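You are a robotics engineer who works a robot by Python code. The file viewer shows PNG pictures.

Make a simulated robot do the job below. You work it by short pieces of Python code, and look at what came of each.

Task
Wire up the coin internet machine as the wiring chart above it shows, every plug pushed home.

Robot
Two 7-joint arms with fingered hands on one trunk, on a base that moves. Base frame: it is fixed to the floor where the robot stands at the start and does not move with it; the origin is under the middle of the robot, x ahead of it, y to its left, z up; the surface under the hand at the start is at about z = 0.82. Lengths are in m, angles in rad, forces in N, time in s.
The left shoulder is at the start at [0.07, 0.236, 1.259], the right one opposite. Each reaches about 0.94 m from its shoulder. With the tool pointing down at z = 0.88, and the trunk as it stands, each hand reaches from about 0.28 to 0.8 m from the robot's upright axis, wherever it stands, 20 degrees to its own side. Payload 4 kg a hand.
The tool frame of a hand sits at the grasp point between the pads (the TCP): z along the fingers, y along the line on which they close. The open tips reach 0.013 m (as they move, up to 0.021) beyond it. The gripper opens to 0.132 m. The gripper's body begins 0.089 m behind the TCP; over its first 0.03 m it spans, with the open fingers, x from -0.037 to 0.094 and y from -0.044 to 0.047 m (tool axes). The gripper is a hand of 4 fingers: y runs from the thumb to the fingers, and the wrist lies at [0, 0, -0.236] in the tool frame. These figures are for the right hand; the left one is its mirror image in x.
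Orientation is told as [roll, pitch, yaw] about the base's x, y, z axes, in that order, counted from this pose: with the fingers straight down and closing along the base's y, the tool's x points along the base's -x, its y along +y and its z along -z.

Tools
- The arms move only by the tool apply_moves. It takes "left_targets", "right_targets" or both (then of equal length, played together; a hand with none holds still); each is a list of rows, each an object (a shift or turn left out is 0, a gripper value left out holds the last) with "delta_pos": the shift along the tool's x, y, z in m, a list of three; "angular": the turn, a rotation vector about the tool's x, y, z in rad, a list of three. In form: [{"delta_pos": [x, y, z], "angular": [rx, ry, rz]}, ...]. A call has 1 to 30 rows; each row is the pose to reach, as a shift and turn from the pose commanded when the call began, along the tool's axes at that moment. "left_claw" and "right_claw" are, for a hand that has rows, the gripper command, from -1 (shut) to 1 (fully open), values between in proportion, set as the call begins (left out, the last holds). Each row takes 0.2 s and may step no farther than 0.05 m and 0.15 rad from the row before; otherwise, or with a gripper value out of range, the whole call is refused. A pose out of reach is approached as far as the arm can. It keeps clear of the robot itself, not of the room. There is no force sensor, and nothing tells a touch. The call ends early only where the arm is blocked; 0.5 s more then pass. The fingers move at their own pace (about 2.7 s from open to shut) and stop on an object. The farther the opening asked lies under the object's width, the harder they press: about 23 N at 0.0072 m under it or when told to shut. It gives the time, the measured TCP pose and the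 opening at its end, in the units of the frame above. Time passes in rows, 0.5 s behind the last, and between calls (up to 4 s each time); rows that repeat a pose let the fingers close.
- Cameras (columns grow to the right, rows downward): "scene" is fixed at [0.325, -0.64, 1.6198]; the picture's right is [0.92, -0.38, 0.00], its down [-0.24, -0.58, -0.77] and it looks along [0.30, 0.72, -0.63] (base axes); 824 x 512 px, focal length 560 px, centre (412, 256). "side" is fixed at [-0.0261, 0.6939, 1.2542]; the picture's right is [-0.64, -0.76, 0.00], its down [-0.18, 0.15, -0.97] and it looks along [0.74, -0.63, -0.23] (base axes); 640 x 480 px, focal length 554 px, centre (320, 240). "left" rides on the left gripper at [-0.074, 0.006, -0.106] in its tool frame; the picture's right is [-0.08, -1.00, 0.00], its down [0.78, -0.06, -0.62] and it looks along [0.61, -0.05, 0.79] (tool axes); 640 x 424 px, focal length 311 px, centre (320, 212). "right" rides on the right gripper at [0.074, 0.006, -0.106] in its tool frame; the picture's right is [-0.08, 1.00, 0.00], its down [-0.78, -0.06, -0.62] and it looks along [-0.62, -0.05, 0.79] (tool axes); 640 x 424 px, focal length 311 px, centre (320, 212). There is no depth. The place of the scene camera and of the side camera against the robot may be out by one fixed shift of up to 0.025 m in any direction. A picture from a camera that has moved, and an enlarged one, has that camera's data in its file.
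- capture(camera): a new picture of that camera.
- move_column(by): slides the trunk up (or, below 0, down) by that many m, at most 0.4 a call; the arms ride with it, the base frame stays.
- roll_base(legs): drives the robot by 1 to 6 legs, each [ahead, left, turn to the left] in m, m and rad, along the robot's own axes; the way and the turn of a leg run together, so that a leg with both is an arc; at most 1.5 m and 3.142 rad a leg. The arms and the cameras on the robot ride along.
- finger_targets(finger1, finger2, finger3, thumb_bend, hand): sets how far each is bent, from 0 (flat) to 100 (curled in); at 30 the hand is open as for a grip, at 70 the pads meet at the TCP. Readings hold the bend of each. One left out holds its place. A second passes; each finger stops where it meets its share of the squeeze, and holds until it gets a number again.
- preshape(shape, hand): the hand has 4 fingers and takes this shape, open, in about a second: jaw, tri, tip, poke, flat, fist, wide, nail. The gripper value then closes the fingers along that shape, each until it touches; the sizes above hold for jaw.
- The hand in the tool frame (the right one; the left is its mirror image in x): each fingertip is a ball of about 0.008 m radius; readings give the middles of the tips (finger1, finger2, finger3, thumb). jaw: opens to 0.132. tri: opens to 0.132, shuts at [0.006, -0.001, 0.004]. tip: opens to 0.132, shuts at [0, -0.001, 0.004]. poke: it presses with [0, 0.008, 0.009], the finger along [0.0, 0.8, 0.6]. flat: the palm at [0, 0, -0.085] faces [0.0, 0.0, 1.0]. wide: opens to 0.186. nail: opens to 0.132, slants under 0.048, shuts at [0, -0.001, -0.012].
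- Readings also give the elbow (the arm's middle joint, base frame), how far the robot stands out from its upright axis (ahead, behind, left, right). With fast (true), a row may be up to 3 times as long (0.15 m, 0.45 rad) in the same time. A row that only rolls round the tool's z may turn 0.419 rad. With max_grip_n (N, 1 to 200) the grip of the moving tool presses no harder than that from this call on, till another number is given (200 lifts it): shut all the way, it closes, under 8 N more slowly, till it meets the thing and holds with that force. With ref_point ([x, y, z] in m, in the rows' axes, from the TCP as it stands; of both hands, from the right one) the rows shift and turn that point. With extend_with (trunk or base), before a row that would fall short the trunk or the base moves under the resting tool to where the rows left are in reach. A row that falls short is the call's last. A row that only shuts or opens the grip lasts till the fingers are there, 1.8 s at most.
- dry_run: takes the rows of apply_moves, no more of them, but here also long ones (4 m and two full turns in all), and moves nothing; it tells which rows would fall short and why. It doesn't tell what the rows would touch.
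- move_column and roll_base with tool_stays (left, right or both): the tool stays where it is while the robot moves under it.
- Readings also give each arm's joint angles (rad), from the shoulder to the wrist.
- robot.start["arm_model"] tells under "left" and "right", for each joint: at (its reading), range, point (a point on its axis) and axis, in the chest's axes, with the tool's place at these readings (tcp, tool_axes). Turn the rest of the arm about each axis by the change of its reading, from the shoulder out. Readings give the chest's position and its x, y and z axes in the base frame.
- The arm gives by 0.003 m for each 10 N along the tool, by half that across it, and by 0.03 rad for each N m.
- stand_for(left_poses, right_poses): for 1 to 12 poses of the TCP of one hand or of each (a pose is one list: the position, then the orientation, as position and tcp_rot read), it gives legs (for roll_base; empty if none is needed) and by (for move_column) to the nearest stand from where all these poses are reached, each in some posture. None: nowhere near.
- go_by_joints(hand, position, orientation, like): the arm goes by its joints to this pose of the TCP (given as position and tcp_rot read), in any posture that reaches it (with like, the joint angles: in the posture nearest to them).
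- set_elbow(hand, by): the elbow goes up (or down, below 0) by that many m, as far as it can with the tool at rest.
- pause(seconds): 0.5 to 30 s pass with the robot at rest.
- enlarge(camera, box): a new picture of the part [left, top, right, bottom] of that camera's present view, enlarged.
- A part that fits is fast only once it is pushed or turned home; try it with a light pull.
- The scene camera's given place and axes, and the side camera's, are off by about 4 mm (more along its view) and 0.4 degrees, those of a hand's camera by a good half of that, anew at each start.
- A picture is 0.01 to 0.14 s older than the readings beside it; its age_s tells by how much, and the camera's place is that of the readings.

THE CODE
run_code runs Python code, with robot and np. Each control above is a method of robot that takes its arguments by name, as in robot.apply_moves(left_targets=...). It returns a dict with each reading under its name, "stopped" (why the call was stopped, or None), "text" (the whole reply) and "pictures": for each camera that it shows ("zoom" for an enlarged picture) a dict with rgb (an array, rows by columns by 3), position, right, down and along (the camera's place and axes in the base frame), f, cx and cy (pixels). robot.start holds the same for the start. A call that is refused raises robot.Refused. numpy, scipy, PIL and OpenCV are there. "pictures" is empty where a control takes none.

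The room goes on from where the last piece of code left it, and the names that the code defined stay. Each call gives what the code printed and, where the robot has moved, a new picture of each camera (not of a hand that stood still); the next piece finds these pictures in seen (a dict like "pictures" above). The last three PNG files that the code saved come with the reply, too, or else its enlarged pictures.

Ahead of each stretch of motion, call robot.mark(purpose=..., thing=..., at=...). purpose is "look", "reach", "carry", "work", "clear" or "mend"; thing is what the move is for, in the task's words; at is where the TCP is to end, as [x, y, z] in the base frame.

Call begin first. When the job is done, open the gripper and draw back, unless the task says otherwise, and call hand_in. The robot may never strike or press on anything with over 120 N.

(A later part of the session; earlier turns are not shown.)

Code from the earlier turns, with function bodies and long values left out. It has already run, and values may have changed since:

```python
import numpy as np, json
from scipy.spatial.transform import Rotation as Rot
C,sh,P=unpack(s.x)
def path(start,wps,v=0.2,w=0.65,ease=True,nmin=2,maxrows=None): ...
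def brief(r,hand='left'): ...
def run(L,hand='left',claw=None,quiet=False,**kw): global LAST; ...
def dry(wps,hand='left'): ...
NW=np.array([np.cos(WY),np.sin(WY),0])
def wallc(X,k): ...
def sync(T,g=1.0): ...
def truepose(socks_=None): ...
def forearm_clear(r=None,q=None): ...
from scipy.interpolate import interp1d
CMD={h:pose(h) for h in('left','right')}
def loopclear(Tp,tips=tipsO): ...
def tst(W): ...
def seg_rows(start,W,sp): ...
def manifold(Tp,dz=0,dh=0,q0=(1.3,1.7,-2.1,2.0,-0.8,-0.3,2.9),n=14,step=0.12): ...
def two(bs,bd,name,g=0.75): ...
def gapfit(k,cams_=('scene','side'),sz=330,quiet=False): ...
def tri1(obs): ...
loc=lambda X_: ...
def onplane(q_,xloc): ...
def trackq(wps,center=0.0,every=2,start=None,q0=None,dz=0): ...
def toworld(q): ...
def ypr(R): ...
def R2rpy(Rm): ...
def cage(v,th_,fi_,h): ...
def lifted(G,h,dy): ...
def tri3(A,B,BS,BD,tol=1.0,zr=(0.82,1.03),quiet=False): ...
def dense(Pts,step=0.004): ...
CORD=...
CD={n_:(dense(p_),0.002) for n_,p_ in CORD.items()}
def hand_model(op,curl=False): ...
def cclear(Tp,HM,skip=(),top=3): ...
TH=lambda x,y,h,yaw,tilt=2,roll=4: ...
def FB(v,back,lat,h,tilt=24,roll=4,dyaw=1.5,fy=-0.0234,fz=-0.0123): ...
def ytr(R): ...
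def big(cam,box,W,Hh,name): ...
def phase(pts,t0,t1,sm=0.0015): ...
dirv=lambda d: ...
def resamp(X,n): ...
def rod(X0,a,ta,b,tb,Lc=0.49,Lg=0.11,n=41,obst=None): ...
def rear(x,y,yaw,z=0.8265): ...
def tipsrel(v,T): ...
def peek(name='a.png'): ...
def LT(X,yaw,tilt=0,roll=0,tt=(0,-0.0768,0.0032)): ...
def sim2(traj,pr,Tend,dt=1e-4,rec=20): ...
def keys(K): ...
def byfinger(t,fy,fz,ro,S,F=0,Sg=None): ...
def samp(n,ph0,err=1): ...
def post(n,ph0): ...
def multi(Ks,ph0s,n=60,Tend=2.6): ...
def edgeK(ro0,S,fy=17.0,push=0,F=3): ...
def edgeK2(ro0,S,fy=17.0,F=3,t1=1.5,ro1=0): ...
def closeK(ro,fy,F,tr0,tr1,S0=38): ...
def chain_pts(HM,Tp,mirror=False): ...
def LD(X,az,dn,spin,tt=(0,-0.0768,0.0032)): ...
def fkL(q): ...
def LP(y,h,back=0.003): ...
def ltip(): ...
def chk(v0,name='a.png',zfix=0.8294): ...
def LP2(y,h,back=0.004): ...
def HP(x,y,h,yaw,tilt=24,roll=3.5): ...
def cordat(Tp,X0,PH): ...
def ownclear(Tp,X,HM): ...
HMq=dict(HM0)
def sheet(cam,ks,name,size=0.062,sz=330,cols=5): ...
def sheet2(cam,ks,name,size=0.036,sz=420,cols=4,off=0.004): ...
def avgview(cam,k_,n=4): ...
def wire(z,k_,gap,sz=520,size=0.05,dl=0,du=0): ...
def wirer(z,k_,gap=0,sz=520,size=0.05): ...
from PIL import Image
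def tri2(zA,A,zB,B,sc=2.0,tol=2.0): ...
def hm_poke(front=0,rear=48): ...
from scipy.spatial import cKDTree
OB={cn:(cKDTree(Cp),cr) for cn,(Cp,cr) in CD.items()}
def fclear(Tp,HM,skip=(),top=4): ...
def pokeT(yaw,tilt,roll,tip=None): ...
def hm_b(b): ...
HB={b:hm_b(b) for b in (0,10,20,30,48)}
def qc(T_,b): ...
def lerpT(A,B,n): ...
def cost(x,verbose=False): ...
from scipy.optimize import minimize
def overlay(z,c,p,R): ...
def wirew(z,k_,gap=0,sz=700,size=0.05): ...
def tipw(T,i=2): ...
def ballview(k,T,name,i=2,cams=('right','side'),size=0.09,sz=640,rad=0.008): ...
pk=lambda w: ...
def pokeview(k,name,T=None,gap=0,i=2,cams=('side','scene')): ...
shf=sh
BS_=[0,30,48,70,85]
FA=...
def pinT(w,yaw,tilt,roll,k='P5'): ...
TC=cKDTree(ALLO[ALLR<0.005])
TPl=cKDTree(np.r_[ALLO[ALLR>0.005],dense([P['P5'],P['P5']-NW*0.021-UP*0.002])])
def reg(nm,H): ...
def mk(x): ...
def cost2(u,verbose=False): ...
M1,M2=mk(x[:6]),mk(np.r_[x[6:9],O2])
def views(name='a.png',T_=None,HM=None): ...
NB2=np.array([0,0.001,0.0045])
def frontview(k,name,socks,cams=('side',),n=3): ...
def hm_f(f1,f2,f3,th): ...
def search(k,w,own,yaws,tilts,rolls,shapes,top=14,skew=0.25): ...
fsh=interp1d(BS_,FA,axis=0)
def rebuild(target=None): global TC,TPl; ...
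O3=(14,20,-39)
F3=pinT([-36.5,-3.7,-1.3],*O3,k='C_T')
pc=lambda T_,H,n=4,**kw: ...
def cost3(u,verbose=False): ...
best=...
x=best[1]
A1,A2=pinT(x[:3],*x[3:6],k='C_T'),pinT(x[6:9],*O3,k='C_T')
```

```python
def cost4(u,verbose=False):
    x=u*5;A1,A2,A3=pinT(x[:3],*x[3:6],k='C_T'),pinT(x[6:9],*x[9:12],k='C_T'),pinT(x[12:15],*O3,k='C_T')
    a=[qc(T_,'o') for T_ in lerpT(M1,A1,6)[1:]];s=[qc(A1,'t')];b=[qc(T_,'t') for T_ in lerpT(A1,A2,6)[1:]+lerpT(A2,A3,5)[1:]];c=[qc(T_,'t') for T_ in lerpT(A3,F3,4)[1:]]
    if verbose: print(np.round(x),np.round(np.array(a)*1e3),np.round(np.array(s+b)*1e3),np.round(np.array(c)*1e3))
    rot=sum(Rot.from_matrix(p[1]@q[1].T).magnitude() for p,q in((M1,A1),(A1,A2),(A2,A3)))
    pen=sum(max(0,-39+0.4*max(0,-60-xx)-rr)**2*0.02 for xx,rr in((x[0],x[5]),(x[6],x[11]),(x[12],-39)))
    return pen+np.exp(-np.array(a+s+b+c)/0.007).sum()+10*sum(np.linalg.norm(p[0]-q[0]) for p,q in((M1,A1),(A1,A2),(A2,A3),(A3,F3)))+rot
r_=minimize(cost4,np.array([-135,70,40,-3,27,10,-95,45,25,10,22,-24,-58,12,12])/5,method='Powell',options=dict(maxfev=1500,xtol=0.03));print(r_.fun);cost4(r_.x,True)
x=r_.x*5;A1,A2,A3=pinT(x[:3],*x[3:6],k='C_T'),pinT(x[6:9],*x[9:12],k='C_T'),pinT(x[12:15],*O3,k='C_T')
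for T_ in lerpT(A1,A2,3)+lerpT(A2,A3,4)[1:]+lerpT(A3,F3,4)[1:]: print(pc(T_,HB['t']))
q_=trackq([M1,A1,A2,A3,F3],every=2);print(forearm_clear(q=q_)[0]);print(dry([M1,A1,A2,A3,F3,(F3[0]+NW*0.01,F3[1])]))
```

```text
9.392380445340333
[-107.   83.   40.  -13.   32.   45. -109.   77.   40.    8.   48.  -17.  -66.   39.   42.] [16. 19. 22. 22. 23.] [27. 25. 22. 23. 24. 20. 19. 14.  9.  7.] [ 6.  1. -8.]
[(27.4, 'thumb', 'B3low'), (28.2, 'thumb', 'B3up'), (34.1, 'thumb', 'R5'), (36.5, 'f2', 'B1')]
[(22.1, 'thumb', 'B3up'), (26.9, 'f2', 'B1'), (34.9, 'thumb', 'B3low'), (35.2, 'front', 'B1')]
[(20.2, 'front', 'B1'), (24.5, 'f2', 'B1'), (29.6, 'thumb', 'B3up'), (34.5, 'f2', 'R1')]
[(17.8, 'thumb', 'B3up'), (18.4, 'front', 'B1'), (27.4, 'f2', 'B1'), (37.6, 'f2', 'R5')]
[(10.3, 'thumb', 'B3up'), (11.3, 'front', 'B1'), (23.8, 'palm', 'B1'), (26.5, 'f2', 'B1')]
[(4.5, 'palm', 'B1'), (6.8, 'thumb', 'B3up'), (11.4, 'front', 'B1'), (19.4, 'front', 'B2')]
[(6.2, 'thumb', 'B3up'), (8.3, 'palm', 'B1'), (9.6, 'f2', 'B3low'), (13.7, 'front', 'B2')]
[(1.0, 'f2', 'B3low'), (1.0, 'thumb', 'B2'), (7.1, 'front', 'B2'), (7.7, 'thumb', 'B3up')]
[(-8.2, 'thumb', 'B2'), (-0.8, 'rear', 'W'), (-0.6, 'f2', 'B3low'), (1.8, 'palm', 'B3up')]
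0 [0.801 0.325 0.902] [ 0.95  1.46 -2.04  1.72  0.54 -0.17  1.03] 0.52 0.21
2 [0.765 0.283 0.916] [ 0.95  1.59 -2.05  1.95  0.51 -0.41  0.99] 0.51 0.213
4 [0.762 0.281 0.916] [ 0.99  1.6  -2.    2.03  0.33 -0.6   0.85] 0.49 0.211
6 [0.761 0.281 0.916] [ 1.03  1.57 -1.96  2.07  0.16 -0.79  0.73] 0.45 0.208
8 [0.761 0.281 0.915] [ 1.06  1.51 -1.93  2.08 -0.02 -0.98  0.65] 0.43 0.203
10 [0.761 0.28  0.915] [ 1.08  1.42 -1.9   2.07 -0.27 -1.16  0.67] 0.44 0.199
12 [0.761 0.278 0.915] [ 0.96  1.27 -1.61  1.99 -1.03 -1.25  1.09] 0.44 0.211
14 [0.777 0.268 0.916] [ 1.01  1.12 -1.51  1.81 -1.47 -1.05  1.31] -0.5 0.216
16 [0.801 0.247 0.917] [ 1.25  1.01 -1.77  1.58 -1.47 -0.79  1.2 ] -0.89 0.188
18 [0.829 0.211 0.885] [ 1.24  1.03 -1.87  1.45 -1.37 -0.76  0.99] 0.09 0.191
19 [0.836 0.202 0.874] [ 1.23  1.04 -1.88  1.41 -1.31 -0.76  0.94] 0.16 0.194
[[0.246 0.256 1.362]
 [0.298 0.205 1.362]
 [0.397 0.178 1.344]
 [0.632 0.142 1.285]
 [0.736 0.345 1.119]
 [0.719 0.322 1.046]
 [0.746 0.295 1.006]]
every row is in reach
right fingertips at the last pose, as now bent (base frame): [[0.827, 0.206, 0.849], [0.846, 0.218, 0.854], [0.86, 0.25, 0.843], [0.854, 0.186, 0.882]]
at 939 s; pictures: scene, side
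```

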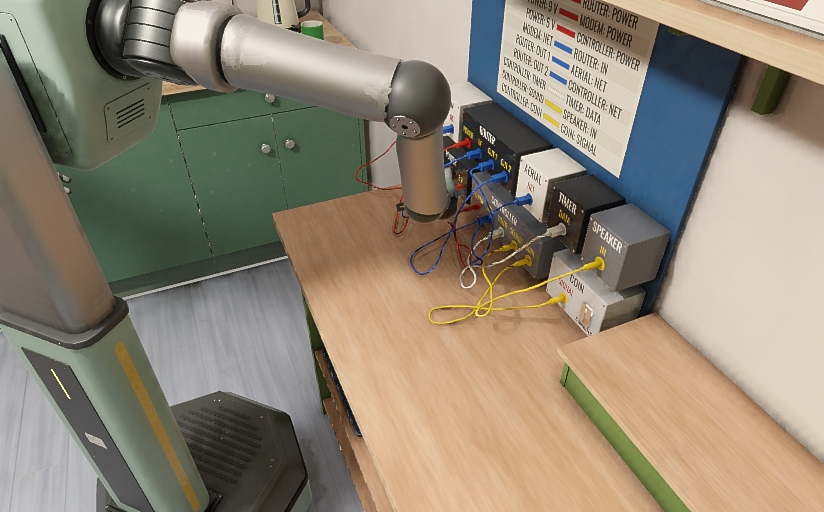

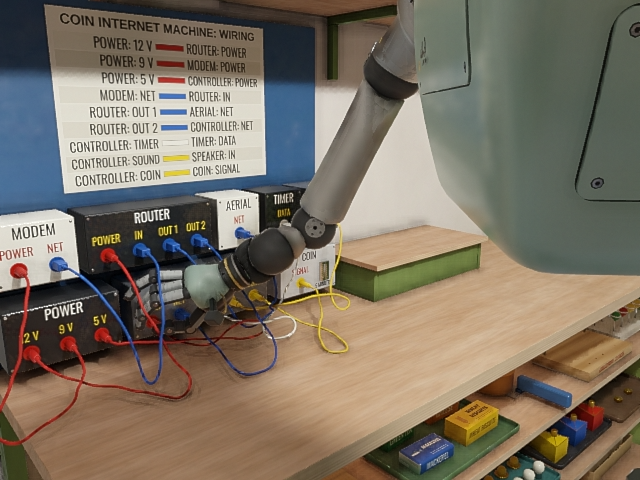

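```python
ct=lambda w,*o:pinT(w,*o,k='C_T')
A1=ct([-112,76,42],-4,28,10);A2=ct([-84,50,38],8,26,-18);A3=ct([-57,24,26],13,22,-33)
print([round(qc(T_,'o')*1e3) for T_ in path(CMD['right'],[M1,A1],v=0.07,w=0.45)],round(qc(A1,'t')*1e3))
for T_ in path(A1,[A2,A3,F3],v=0.07,w=0.45): print(np.round(wallc(T_[0]+T_[1]@NB2,'C_T')*1e3),pc(T_,HB['t']))
q_=trackq([M1,A1,A2,A3,F3],every=2);print(dry(path(CMD['right'],[M1,A1,A2,A3,F3,(F3[0]+NW*0.01,F3[1])])))
```

```text
[2, 6, 8, 11, 15, 19, 17, 16, 15, 13, 12, 10, 9, 8] 21
[-111.   75.   42.] [(20.0, 'thumb', 'B3up'), (24.3, 'f2', 'B1'), (29.5, 'front', 'B1'), (39.2, 'rear', 'B1')]
[-109.   74.   42.] [(18.2, 'thumb', 'B3up'), (23.5, 'f2', 'B1'), (27.8, 'front', 'B1'), (39.3, 'rear', 'B1')]
[-106.   71.   42.] [(15.0, 'thumb', 'B3up'), (23.5, 'f2', 'B1'), (26.2, 'front', 'B1'), (40.3, 'rear', 'B1')]
[-102.   67.   41.] [(11.1, 'thumb', 'B3up'), (24.7, 'f2', 'B1'), (25.0, 'front', 'B1'), (41.8, 'rear', 'B1')]
[-97.  62.  40.] [(6.7, 'thumb', 'B3up'), (23.9, 'front', 'B1'), (26.9, 'f2', 'B1'), (42.5, 'thumb', 'B3low')]
[-92.  57.  39.] [(2.8, 'thumb', 'B3up'), (22.7, 'front', 'B1'), (29.5, 'f2', 'B1'), (38.8, 'f2', 'B3low')]
[-86.  52.  38.] [(-0.8, 'thumb', 'B3up'), (21.4, 'front', 'B1'), (31.8, 'f2', 'B1'), (33.3, 'f2', 'B3low')]
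[-79.  46.  37.] [(-3.2, 'thumb', 'B3up'), (19.5, 'front', 'B1'), (27.2, 'f2', 'B3low'), (30.0, 'palm', 'B1')]
[-71.  38.  34.] [(-3.2, 'thumb', 'B3up'), (19.5, 'f2', 'B3low'), (20.7, 'front', 'B1'), (23.2, 'front', 'B2')]
[-62.  30.  29.] [(-1.7, 'thumb', 'B3up'), (13.1, 'f2', 'B3low'), (16.3, 'front', 'B2'), (19.0, 'palm', 'B1')]
[-55.  21.  24.] [(0.5, 'thumb', 'B3up'), (9.3, 'f2', 'B3low'), (10.8, 'front', 'B2'), (12.6, 'thumb', 'B2')]
[-48.  13.  18.] [(2.2, 'thumb', 'B3up'), (4.1, 'f2', 'B3low'), (4.2, 'thumb', 'B2'), (6.6, 'front', 'B2')]
[-42.   5.   9.] [(-5.4, 'thumb', 'B2'), (2.2, 'f2', 'B3low'), (4.0, 'front', 'B2'), (5.2, 'thumb', 'B3up')]
[-38.  -1.   2.] [(-11.2, 'thumb', 'B2'), (0.6, 'f2', 'B3low'), (3.1, 'palm', 'B3up'), (3.6, 'rear', 'W')]
[-37.  -4.  -1.] [(-8.2, 'thumb', 'B2'), (-0.8, 'rear', 'W'), (-0.6, 'f2', 'B3low'), (1.8, 'palm', 'B3up')]
0 [0.8   0.325 0.902] [ 0.95  1.47 -2.04  1.72  0.54 -0.17  1.03] 0.52 0.21
2 [0.78  0.292 0.911] [ 0.98  1.58 -2.02  1.89  0.4  -0.31  1.02] 0.54 0.211
4 [0.767 0.285 0.915] [ 1.07  1.64 -1.92  1.99  0.02 -0.46  0.98] 0.52 0.212
6 [0.76  0.281 0.918] [ 1.14  1.6  -1.82  2.03 -0.4  -0.59  1.05] 0.48 0.204
8 [0.76  0.274 0.918] [ 1.21  1.49 -1.76  2.   -0.79 -0.67  1.15] 0.51 0.191
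10 [0.773 0.264 0.916] [ 1.24  1.37 -1.74  1.91 -1.06 -0.71  1.14] 0.41 0.182
12 [0.791 0.25  0.913] [ 1.26  1.25 -1.76  1.78 -1.26 -0.74  1.11] 0.21 0.178
14 [0.816 0.227 0.9  ] [ 1.25  1.11 -1.81  1.58 -1.38 -0.77  1.03] 0.09 0.184
16 [0.836 0.202 0.874] [ 1.21  1.04 -1.85  1.41 -1.32 -0.77  0.93] 0.15 0.197
every row is in reach
right fingertips at the last pose, as now bent (base frame): [[0.827, 0.206, 0.849], [0.846, 0.218, 0.854], [0.86, 0.25, 0.843], [0.854, 0.186, 0.882]]
at 939 s; pictures: scene, side
```

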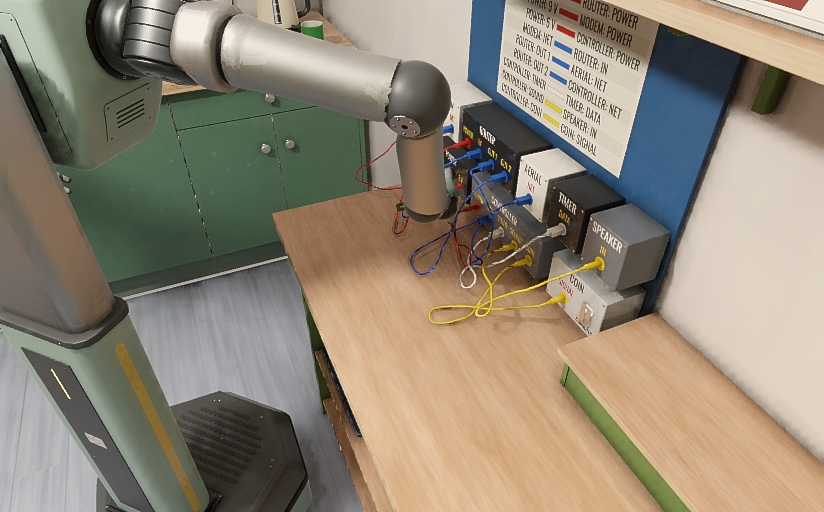

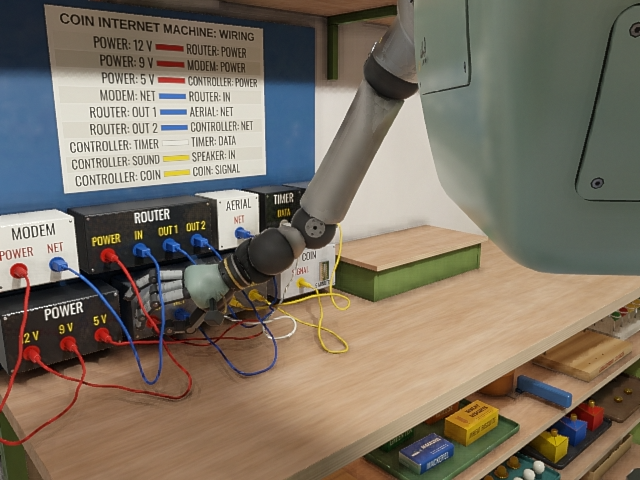

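```python
A1=ct([-112,78,42],-4,28,10);A2=ct([-82,57,37],8,26,-18);A3=ct([-57,29,25],13,22,-33)
robot.mark(purpose='reach',thing='white plug in CONTROLLER TIMER, to press it fully home',at=F3[0].tolist())
run(path(CMD['right'],[M1,A1],v=0.08,w=0.5))
LAST=robot.finger_targets(finger1=84,finger2=63,finger3=84,thumb_bend=63,hand='right');print(LAST['right_bend'],LAST['right_fingertips'])
views('a.png',CMD['right'],HB['t'])
```

```text
t 942.9 stopped None | pos [0.7606 0.279  0.9167] err mm [ 1.9 -0.1 -1.7] rot err [ 0.005  -0.0021  0.0042] | grip 0.032 q [1.124, 1.555, -1.721, 2.023, -0.635, -0.644, 1.112] chest z 1.3616
[83.0, 63.0, 71.0, 63.0] [[0.0229, -0.0115, -0.0123], [0.0004, 0.0196, 0.0051], [-0.0224, 0.0089, -0.0014], [-0.0002, -0.0206, 0.0038]]
at 944 s; pictures: scene, right, side, a.png
```

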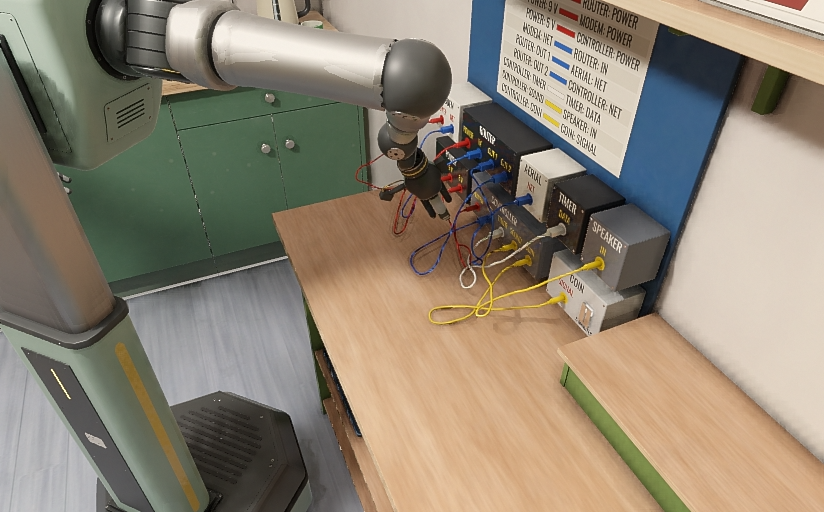

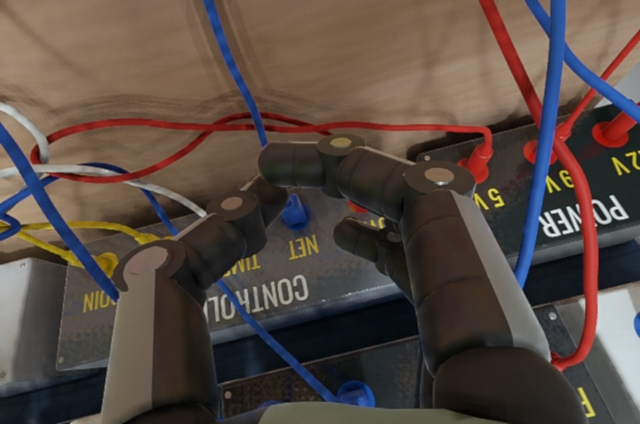

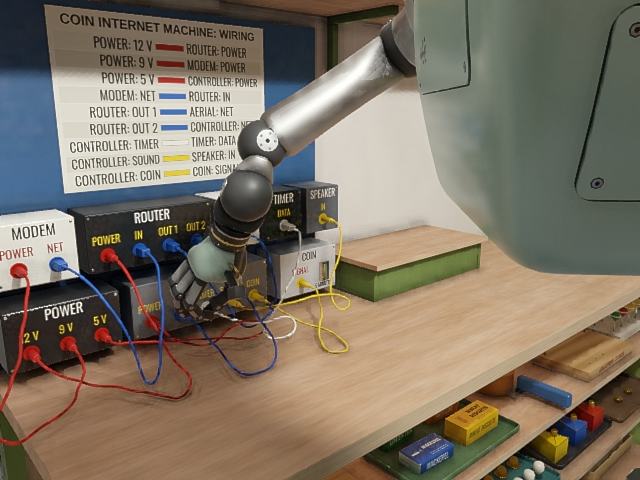

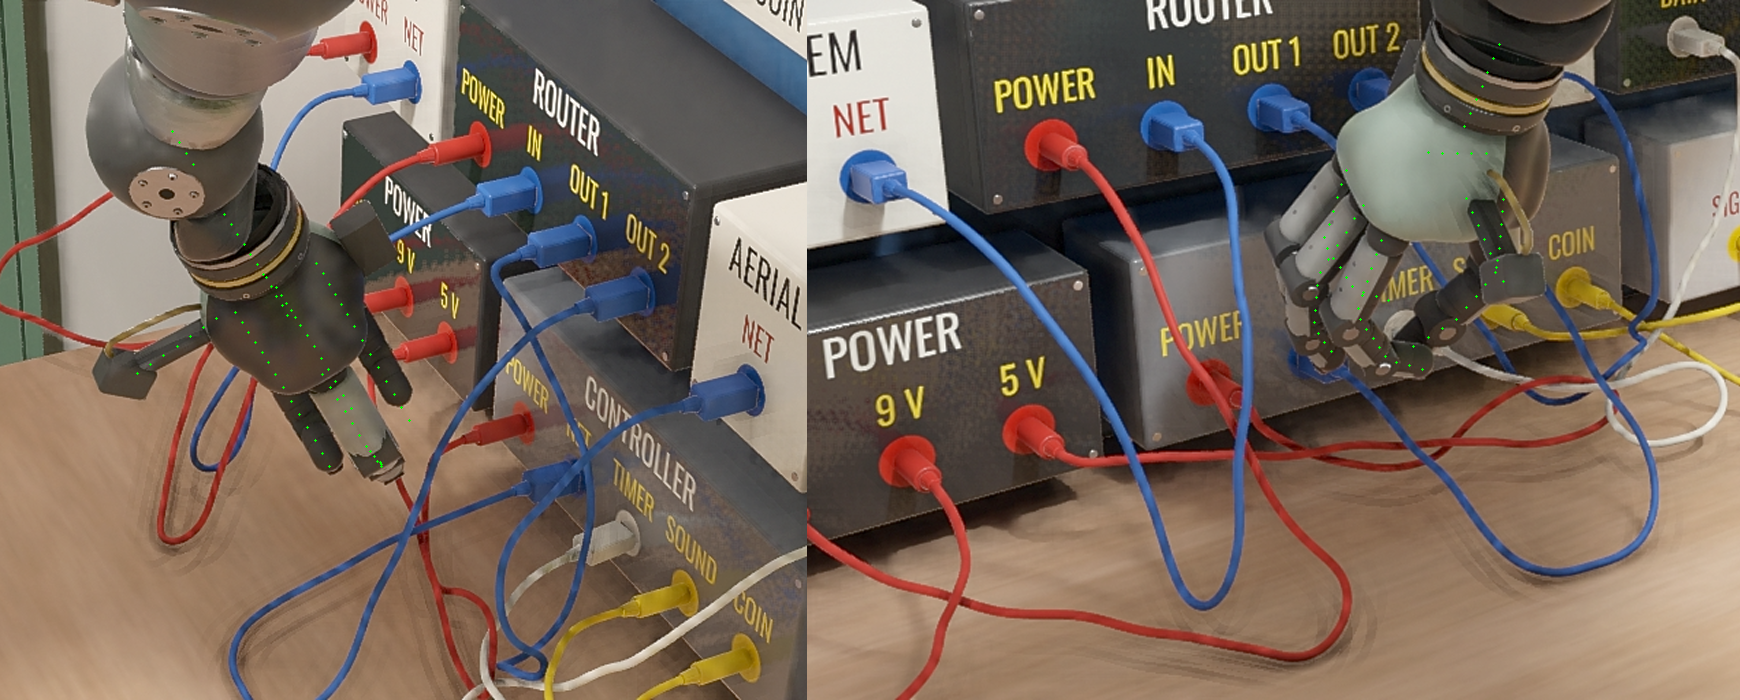

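```python
T=truepose(['P5','P12','C_N','P9','RT_O1']);print(np.round((T[0]-CMD['right'][0])*1e3,1));sync(T,0.5)
run(path(CMD['right'],[A2,A3],v=0.06,w=0.42));print(LAST['right_bend'],LAST['right_fingertips'],LAST['right_elbow'],forearm_clear()[1])
T=truepose();print('pinch',np.round(wallc(T[0]+T[1]@NB2,'C_T')*1e3,1))
views('a.png',T,HB['t'])
```

```text
[ 2.2 -0.1 -1.1]
t 947.2 stopped None | pos [0.8148 0.2342 0.8994] err mm [ 0.4  0.7 -0.8] rot err [ 0.0062  0.0004 -0.    ] | grip 0.016 q [1.278, 1.124, -1.84, 1.606, -1.353, -0.759, 1.04] chest z 1.3638
[84.0, 63.0, 84.0, 63.0] [[0.0231, -0.0124, -0.0149], [0.0004, 0.0196, 0.0051], [-0.0229, -0.0129, -0.0149], [-0.0002, -0.0206, 0.0038]] [0.6328, 0.1203, 1.3058] 0.17759137673129016
pinch [-55.9  28.9  24.8]
at 947 s; pictures: scene, right, side, a.png
```

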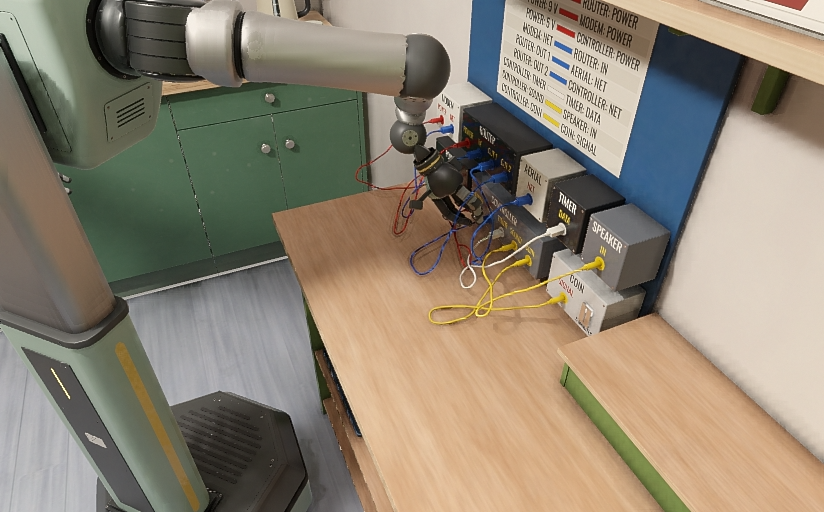

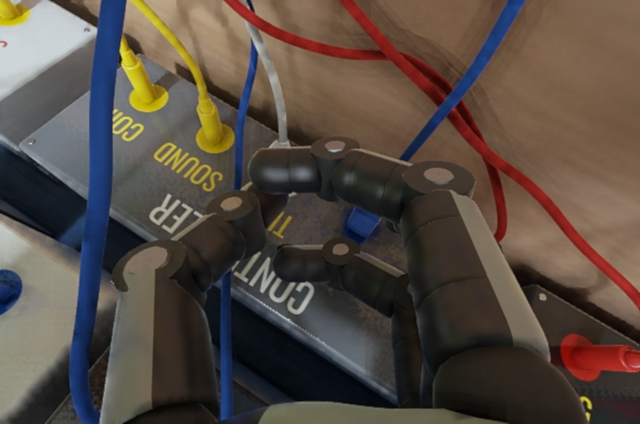

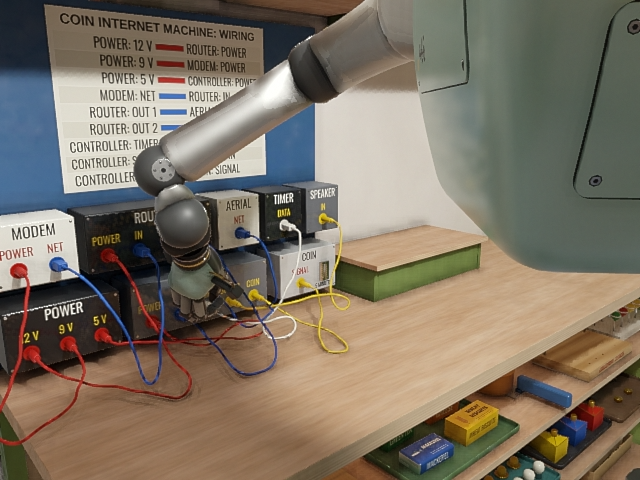

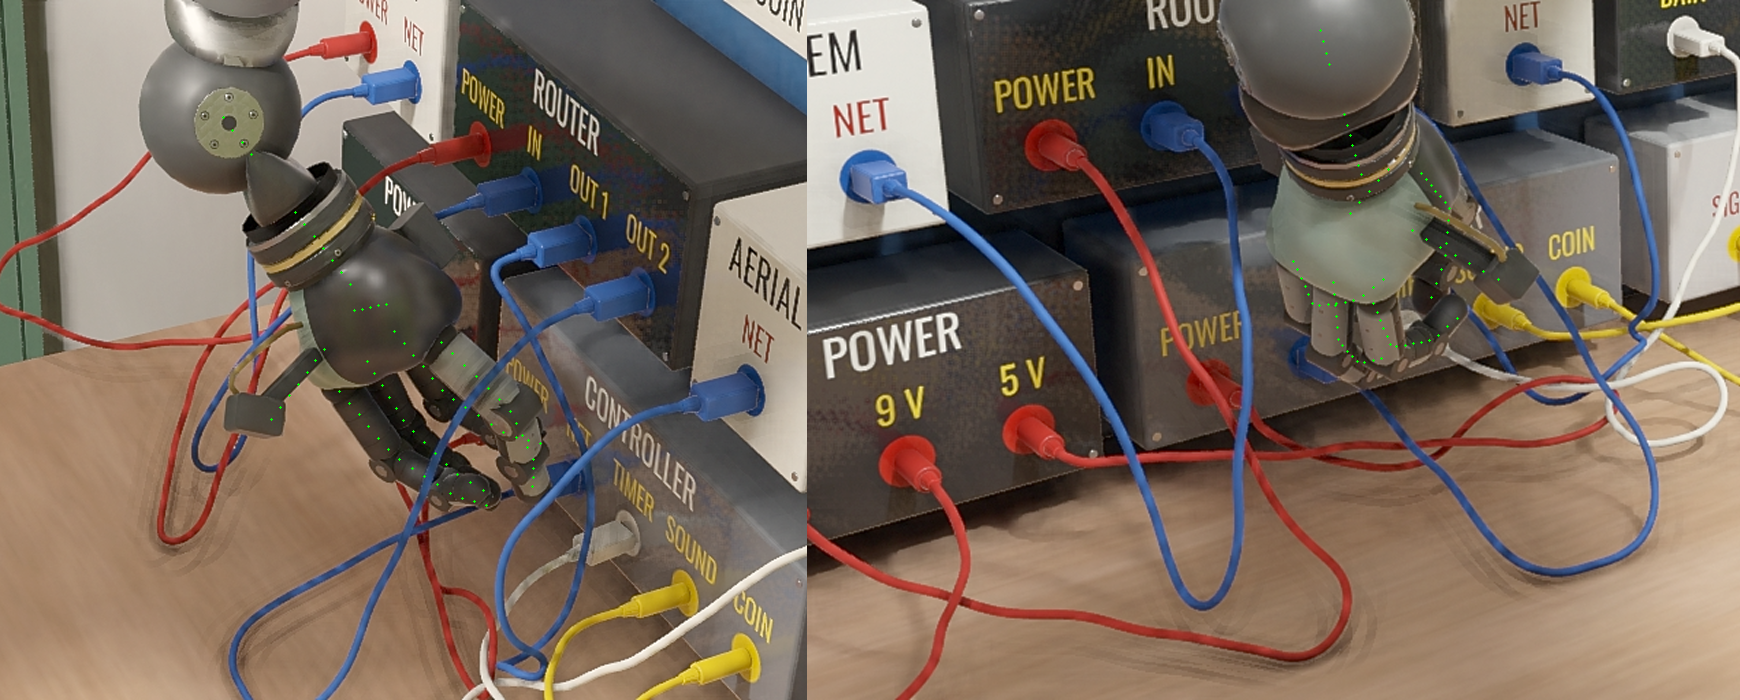

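```python
sync(T,0.6);O3=(11,21,-38)
A4=ct([-48,4,7],*O3);F3=ct([-36.8,-3.8,-1.3],*O3)
print(dry([A4,F3])[:200])
run(path(CMD['right'],[A4,F3],v=0.035,w=0.25));print(LAST['right_bend'],LAST['right_fingertips'])
T=truepose();print('pinch',np.round(wallc(T[0]+T[1]@NB2,'C_T')*1e3,1),'f2',np.round(wallc(tipw(T,1),'C_T')*1e3,1),'thumb',np.round(wallc(tipw(T,3),'C_T')*1e3,1))
views('a.png');ballview('C_T',T,'b.png',i=3,size=0.1,cams=('right','scene','side'),sz=600)
```

```text
every row is in reach
right fingertips at the last pose, as now bent (base frame): [[0.811, 0.19, 0.886], [0.835, 0.215, 0.858], [0.851, 0.209, 0.899], [0.841, 0.185, 0.883]]
t 949.2 stopped None | pos [0.835  0.2029 0.8734] err mm [-0.5  1.4 -0.3] rot err [ 0.0006 -0.0016 -0.0006] | grip 0.016 q [1.218, 1.058, -1.868, 1.424, -1.312, -0.759, 0.988] chest z 1.3638
[84.0, 63.0, 84.0, 63.0] [[0.0231, -0.0124, -0.0149], [0.0004, 0.0196, 0.0051], [-0.0229, -0.0129, -0.0149], [-0.0002, -0.0206, 0.0038]]
pinch [-37.3  -3.4  -1.2] f2 [-40.5  12.1 -14.4] thumb [-34.6 -18.1  11.5]
at 949 s; pictures: scene, right, side, a.png, b.png
```

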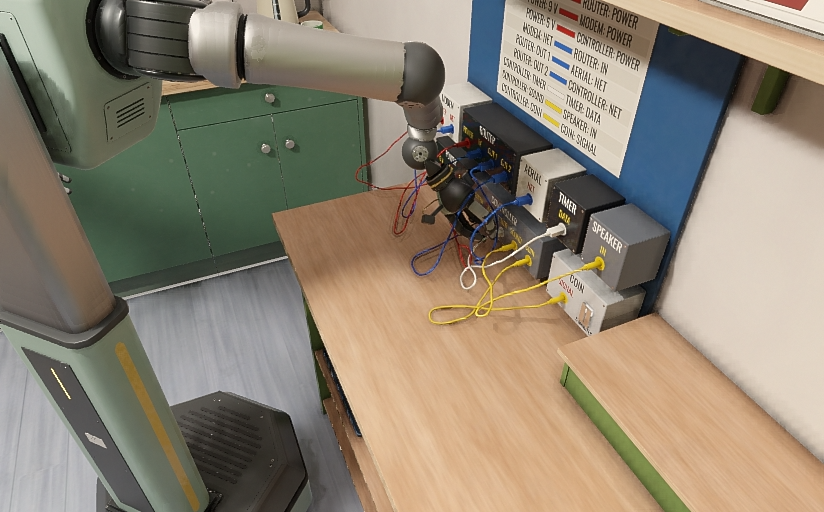

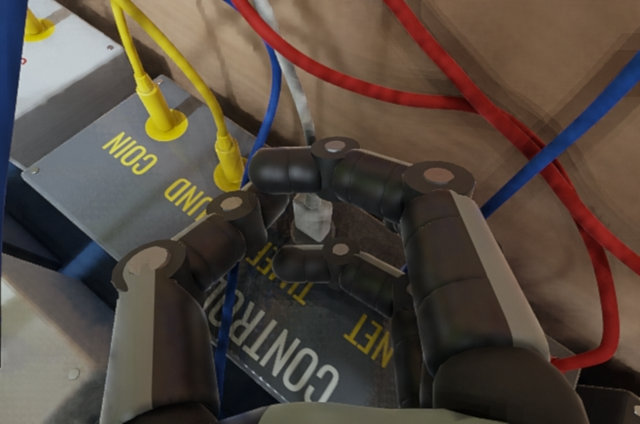

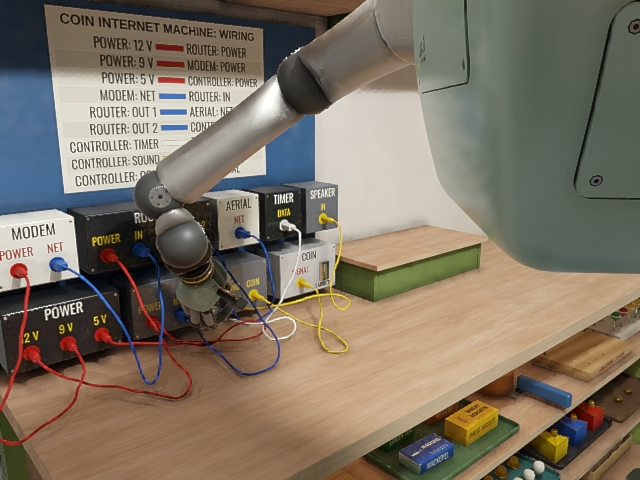

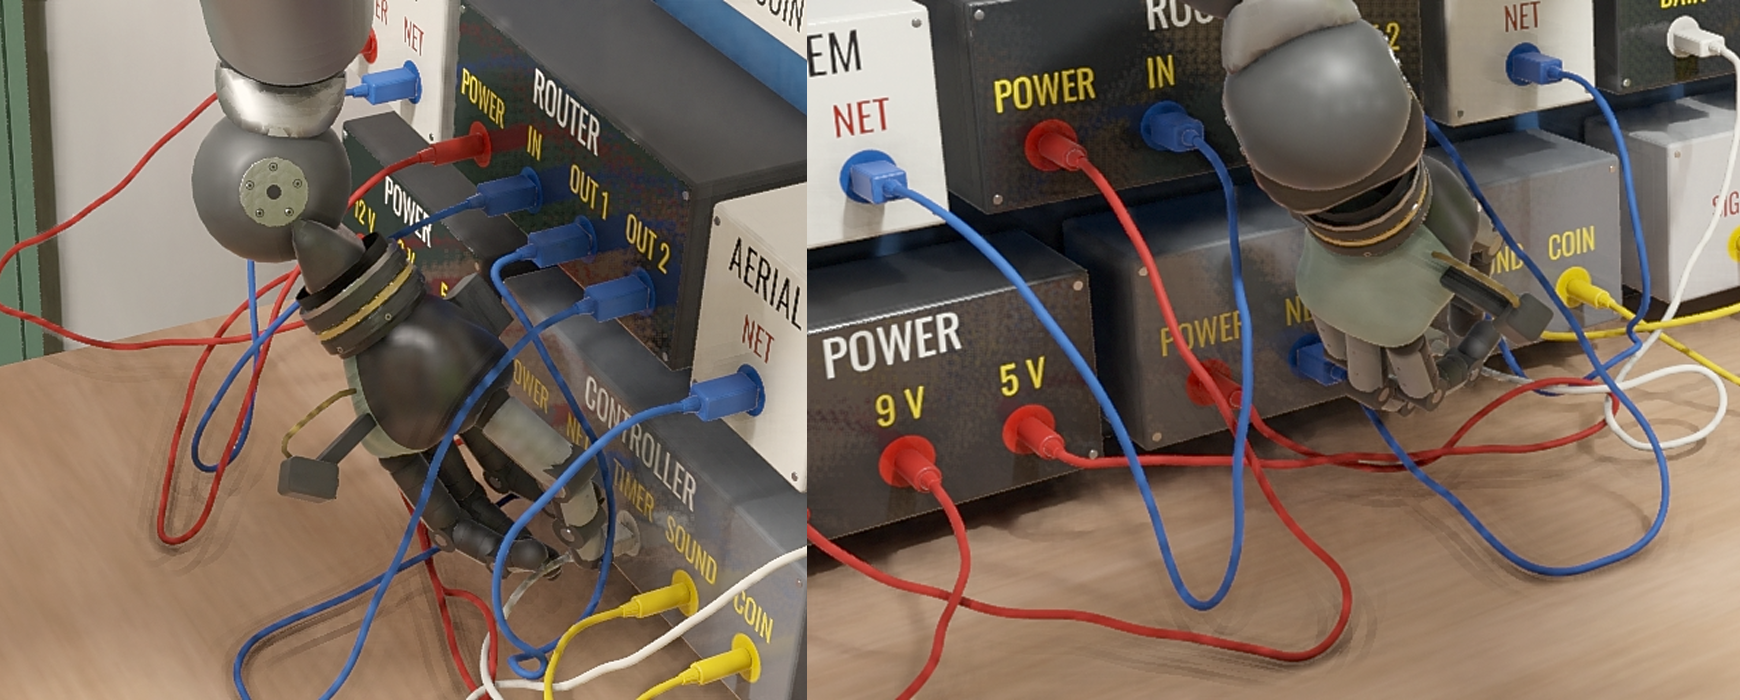

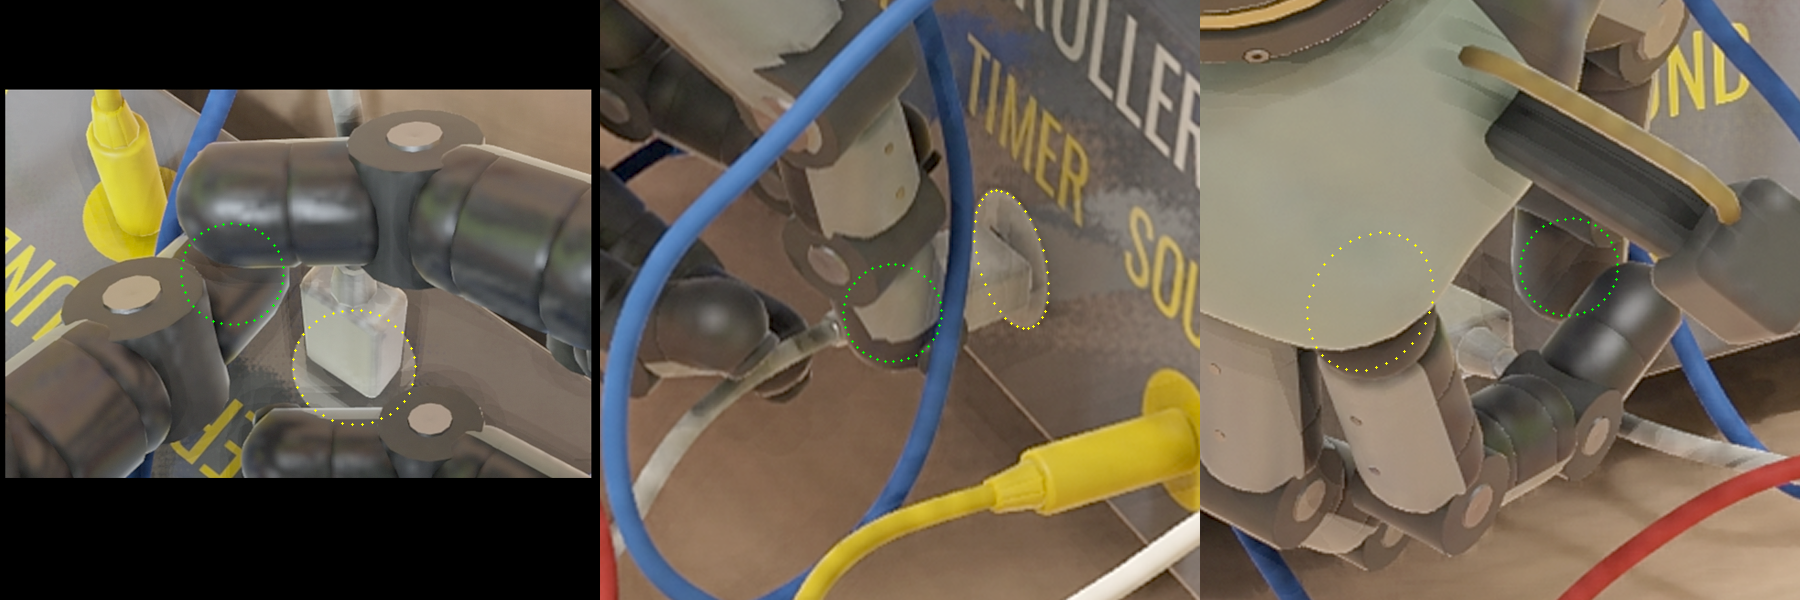

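```python
LAST=robot.finger_targets(finger2=77,thumb_bend=75,hand='right');print(LAST['right_bend'],LAST['right_fingertips'],LAST['right_grip_width']);brief(LAST,'right')
T=truepose();print('f2',np.round(wallc(tipw(T,1),'C_T')*1e3,1),'thumb',np.round(wallc(tipw(T,3),'C_T')*1e3,1))
T,im0=frontview('C_T','a.png',None,cams=('scene','side'))
```

```text
[84.0, 67.0, 84.0, 70.0] [[0.0231, -0.0124, -0.0149], [0.0003, 0.0132, 0.0035], [-0.0229, -0.0129, -0.0149], [0.0003, -0.005, 0.0015]] 0.0151
t 950.4 stopped None | pos [0.8349 0.2023 0.8745] err mm [-0.6  0.8  0.8] rot err [-0.0007 -0.0056 -0.0024] | grip 0.0151 q [1.218, 1.058, -1.868, 1.424, -1.318, -0.759, 0.993] chest z 1.363
f2 [-40.7   7.2  -8.4] thumb [-39.   -5.9   4.3]
at 950 s; pictures: scene, side, a.png
```

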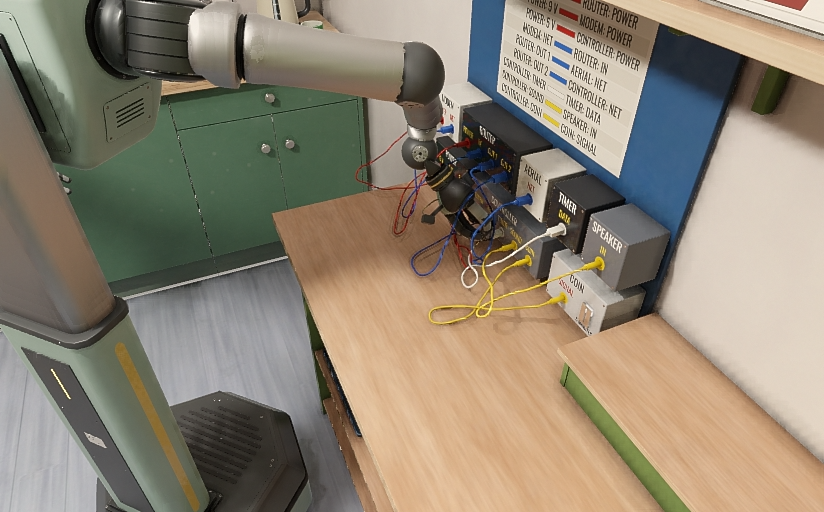

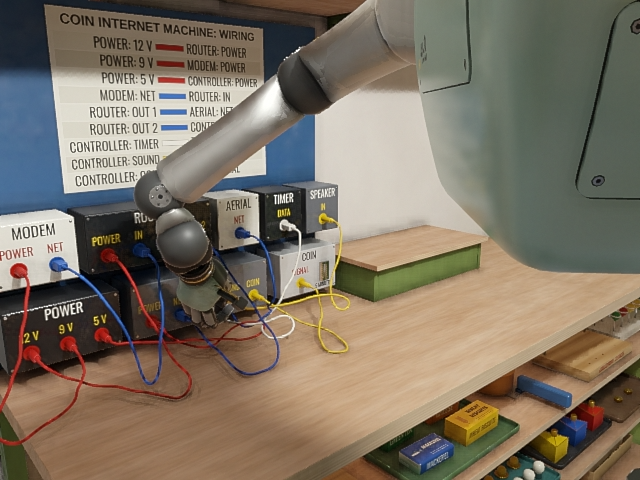

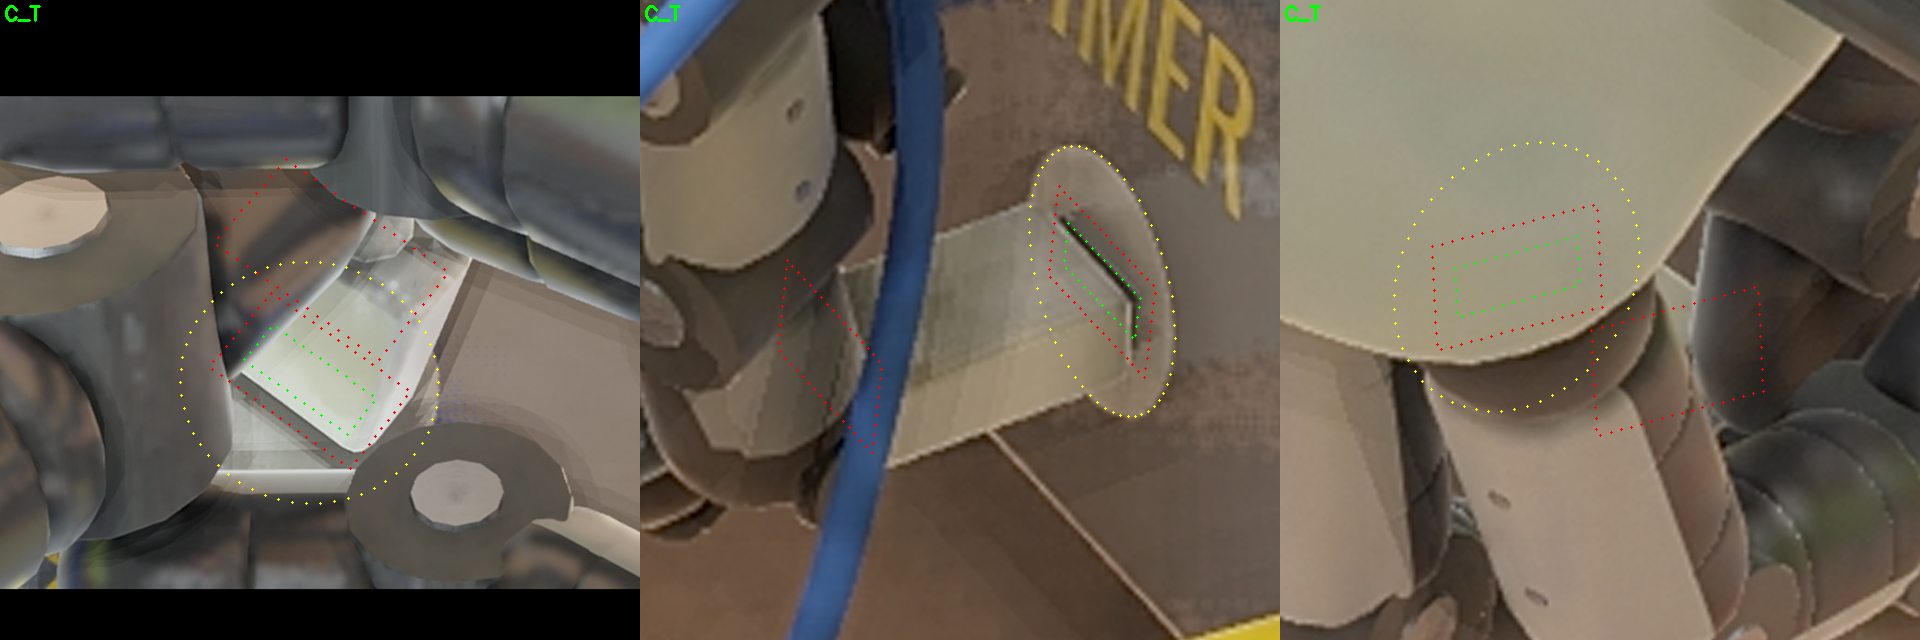

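```python
G0=CMD['right']
L=[shf(d) for d in([1.2,-0.5,1.0],[3.2,-0.8,1.6],[5.5,-0.8,1.6],[7.8,-0.8,1.6],[9.5,-0.8,1.6])]
robot.mark(purpose='work',thing='press the white plug fully home in CONTROLLER TIMER',at=L[-1][0].tolist())
run(L);print(LAST['right_bend'],LAST['right_fingertips'])
T,im1=frontview('C_T',None,None,cams=('scene',));Image.fromarray(np.vstack([im0[:,:1280],im1])).save('a.png')
print('f2',np.round(wallc(tipw(T,1),'C_T')*1e3,1),'thumb',np.round(wallc(tipw(T,3),'C_T')*1e3,1))
```

```text
t 951.7 stopped None | pos [0.8375 0.2008 0.8767] err mm [-7.5 -0.1  1.4] rot err [-0.0046  0.0048 -0.0021] | grip 0.0152 q [1.22, 1.056, -1.864, 1.405, -1.311, -0.745, 0.963] chest z 1.3626
[84.0, 67.0, 84.0, 70.0] [[0.0231, -0.0124, -0.0149], [0.0003, 0.0132, 0.0035], [-0.0229, -0.0129, -0.0149], [0.0004, -0.0044, 0.0023]]
f2 [-38.7   5.7  -6.6] thumb [-36.7  -7.4   5.1]
at 952 s; pictures: scene, side, a.png
```

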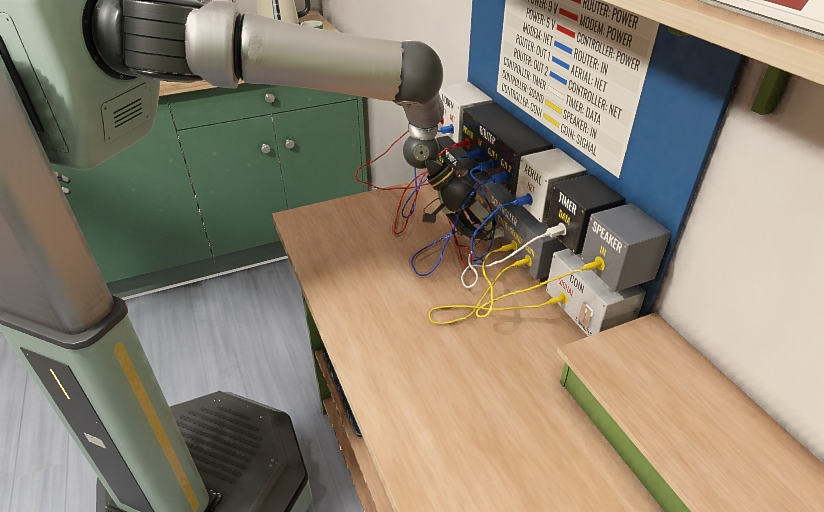

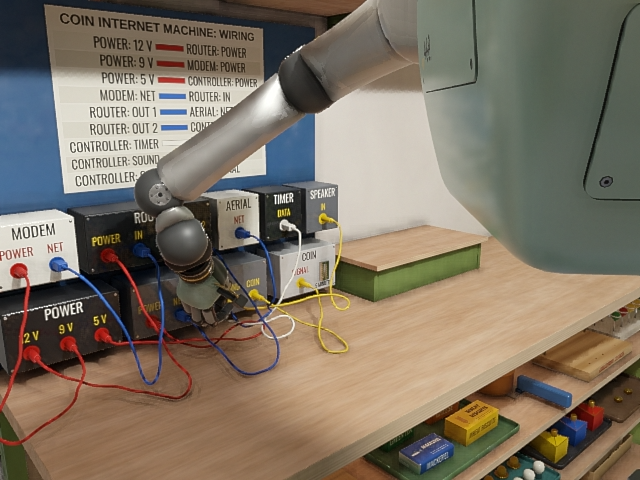

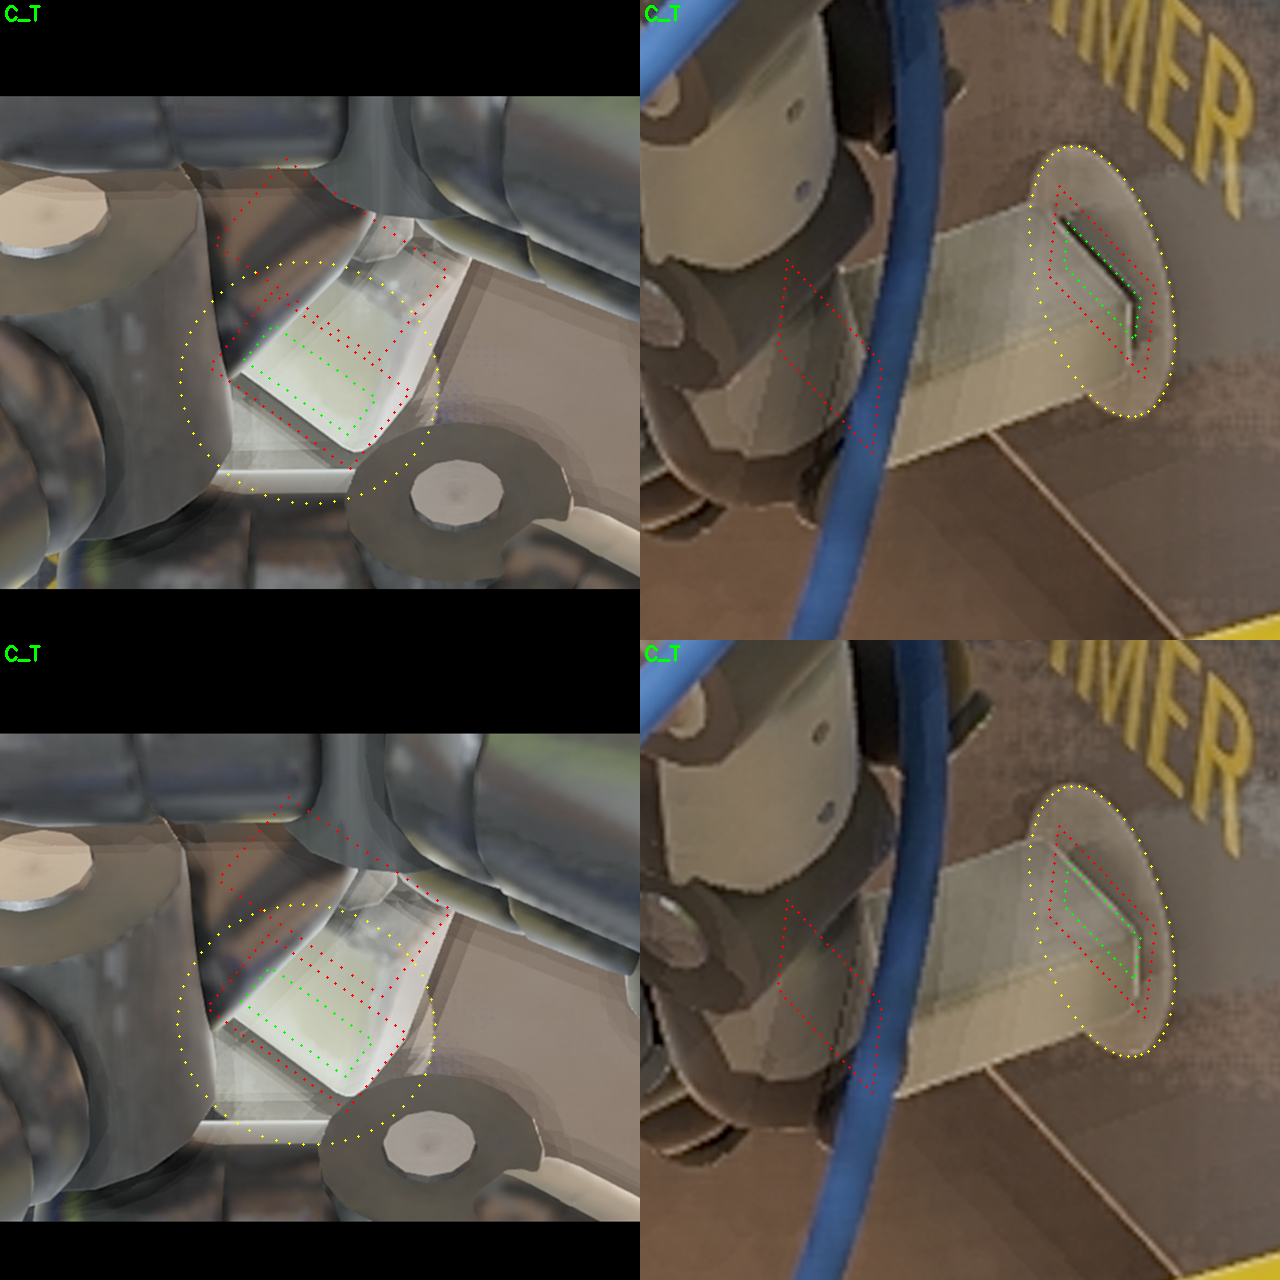

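```python
run([shf(d) for d in([10.7,-0.5,1.6],[11.7,-0.3,1.6])]);print(LAST['right_bend'],LAST['right_fingertips'])
T,im2=frontview('C_T',None,None,cams=('scene',));zt=avgview('scene','TIM',4)[0]
Image.fromarray(np.hstack([im1[:,640:],im2[:,640:],wirew(zt,'TIM',0,sz=640,size=0.055)])).save('a.png')
print('f2',np.round(wallc(tipw(T,1),'C_T')*1e3,1),'thumb',np.round(wallc(tipw(T,3),'C_T')*1e3,1))
```

```text
t 952.4 stopped None | pos [0.8378 0.2006 0.8768] err mm [-9.4 -0.9  1.5] rot err [-0.0055  0.0066 -0.0021] | grip 0.0152 q [1.218, 1.052, -1.864, 1.396, -1.307, -0.742, 0.956] chest z 1.364
[84.0, 67.0, 84.0, 71.0] [[0.0231, -0.0124, -0.0149], [-0.0003, 0.015, 0.0034], [-0.0229, -0.0129, -0.0149], [0.0004, -0.0044, 0.0023]]
f2 [-38.3   7.2  -7.3] thumb [-36.5  -7.4   5.3]
at 952 s; pictures: scene, side, a.png
```

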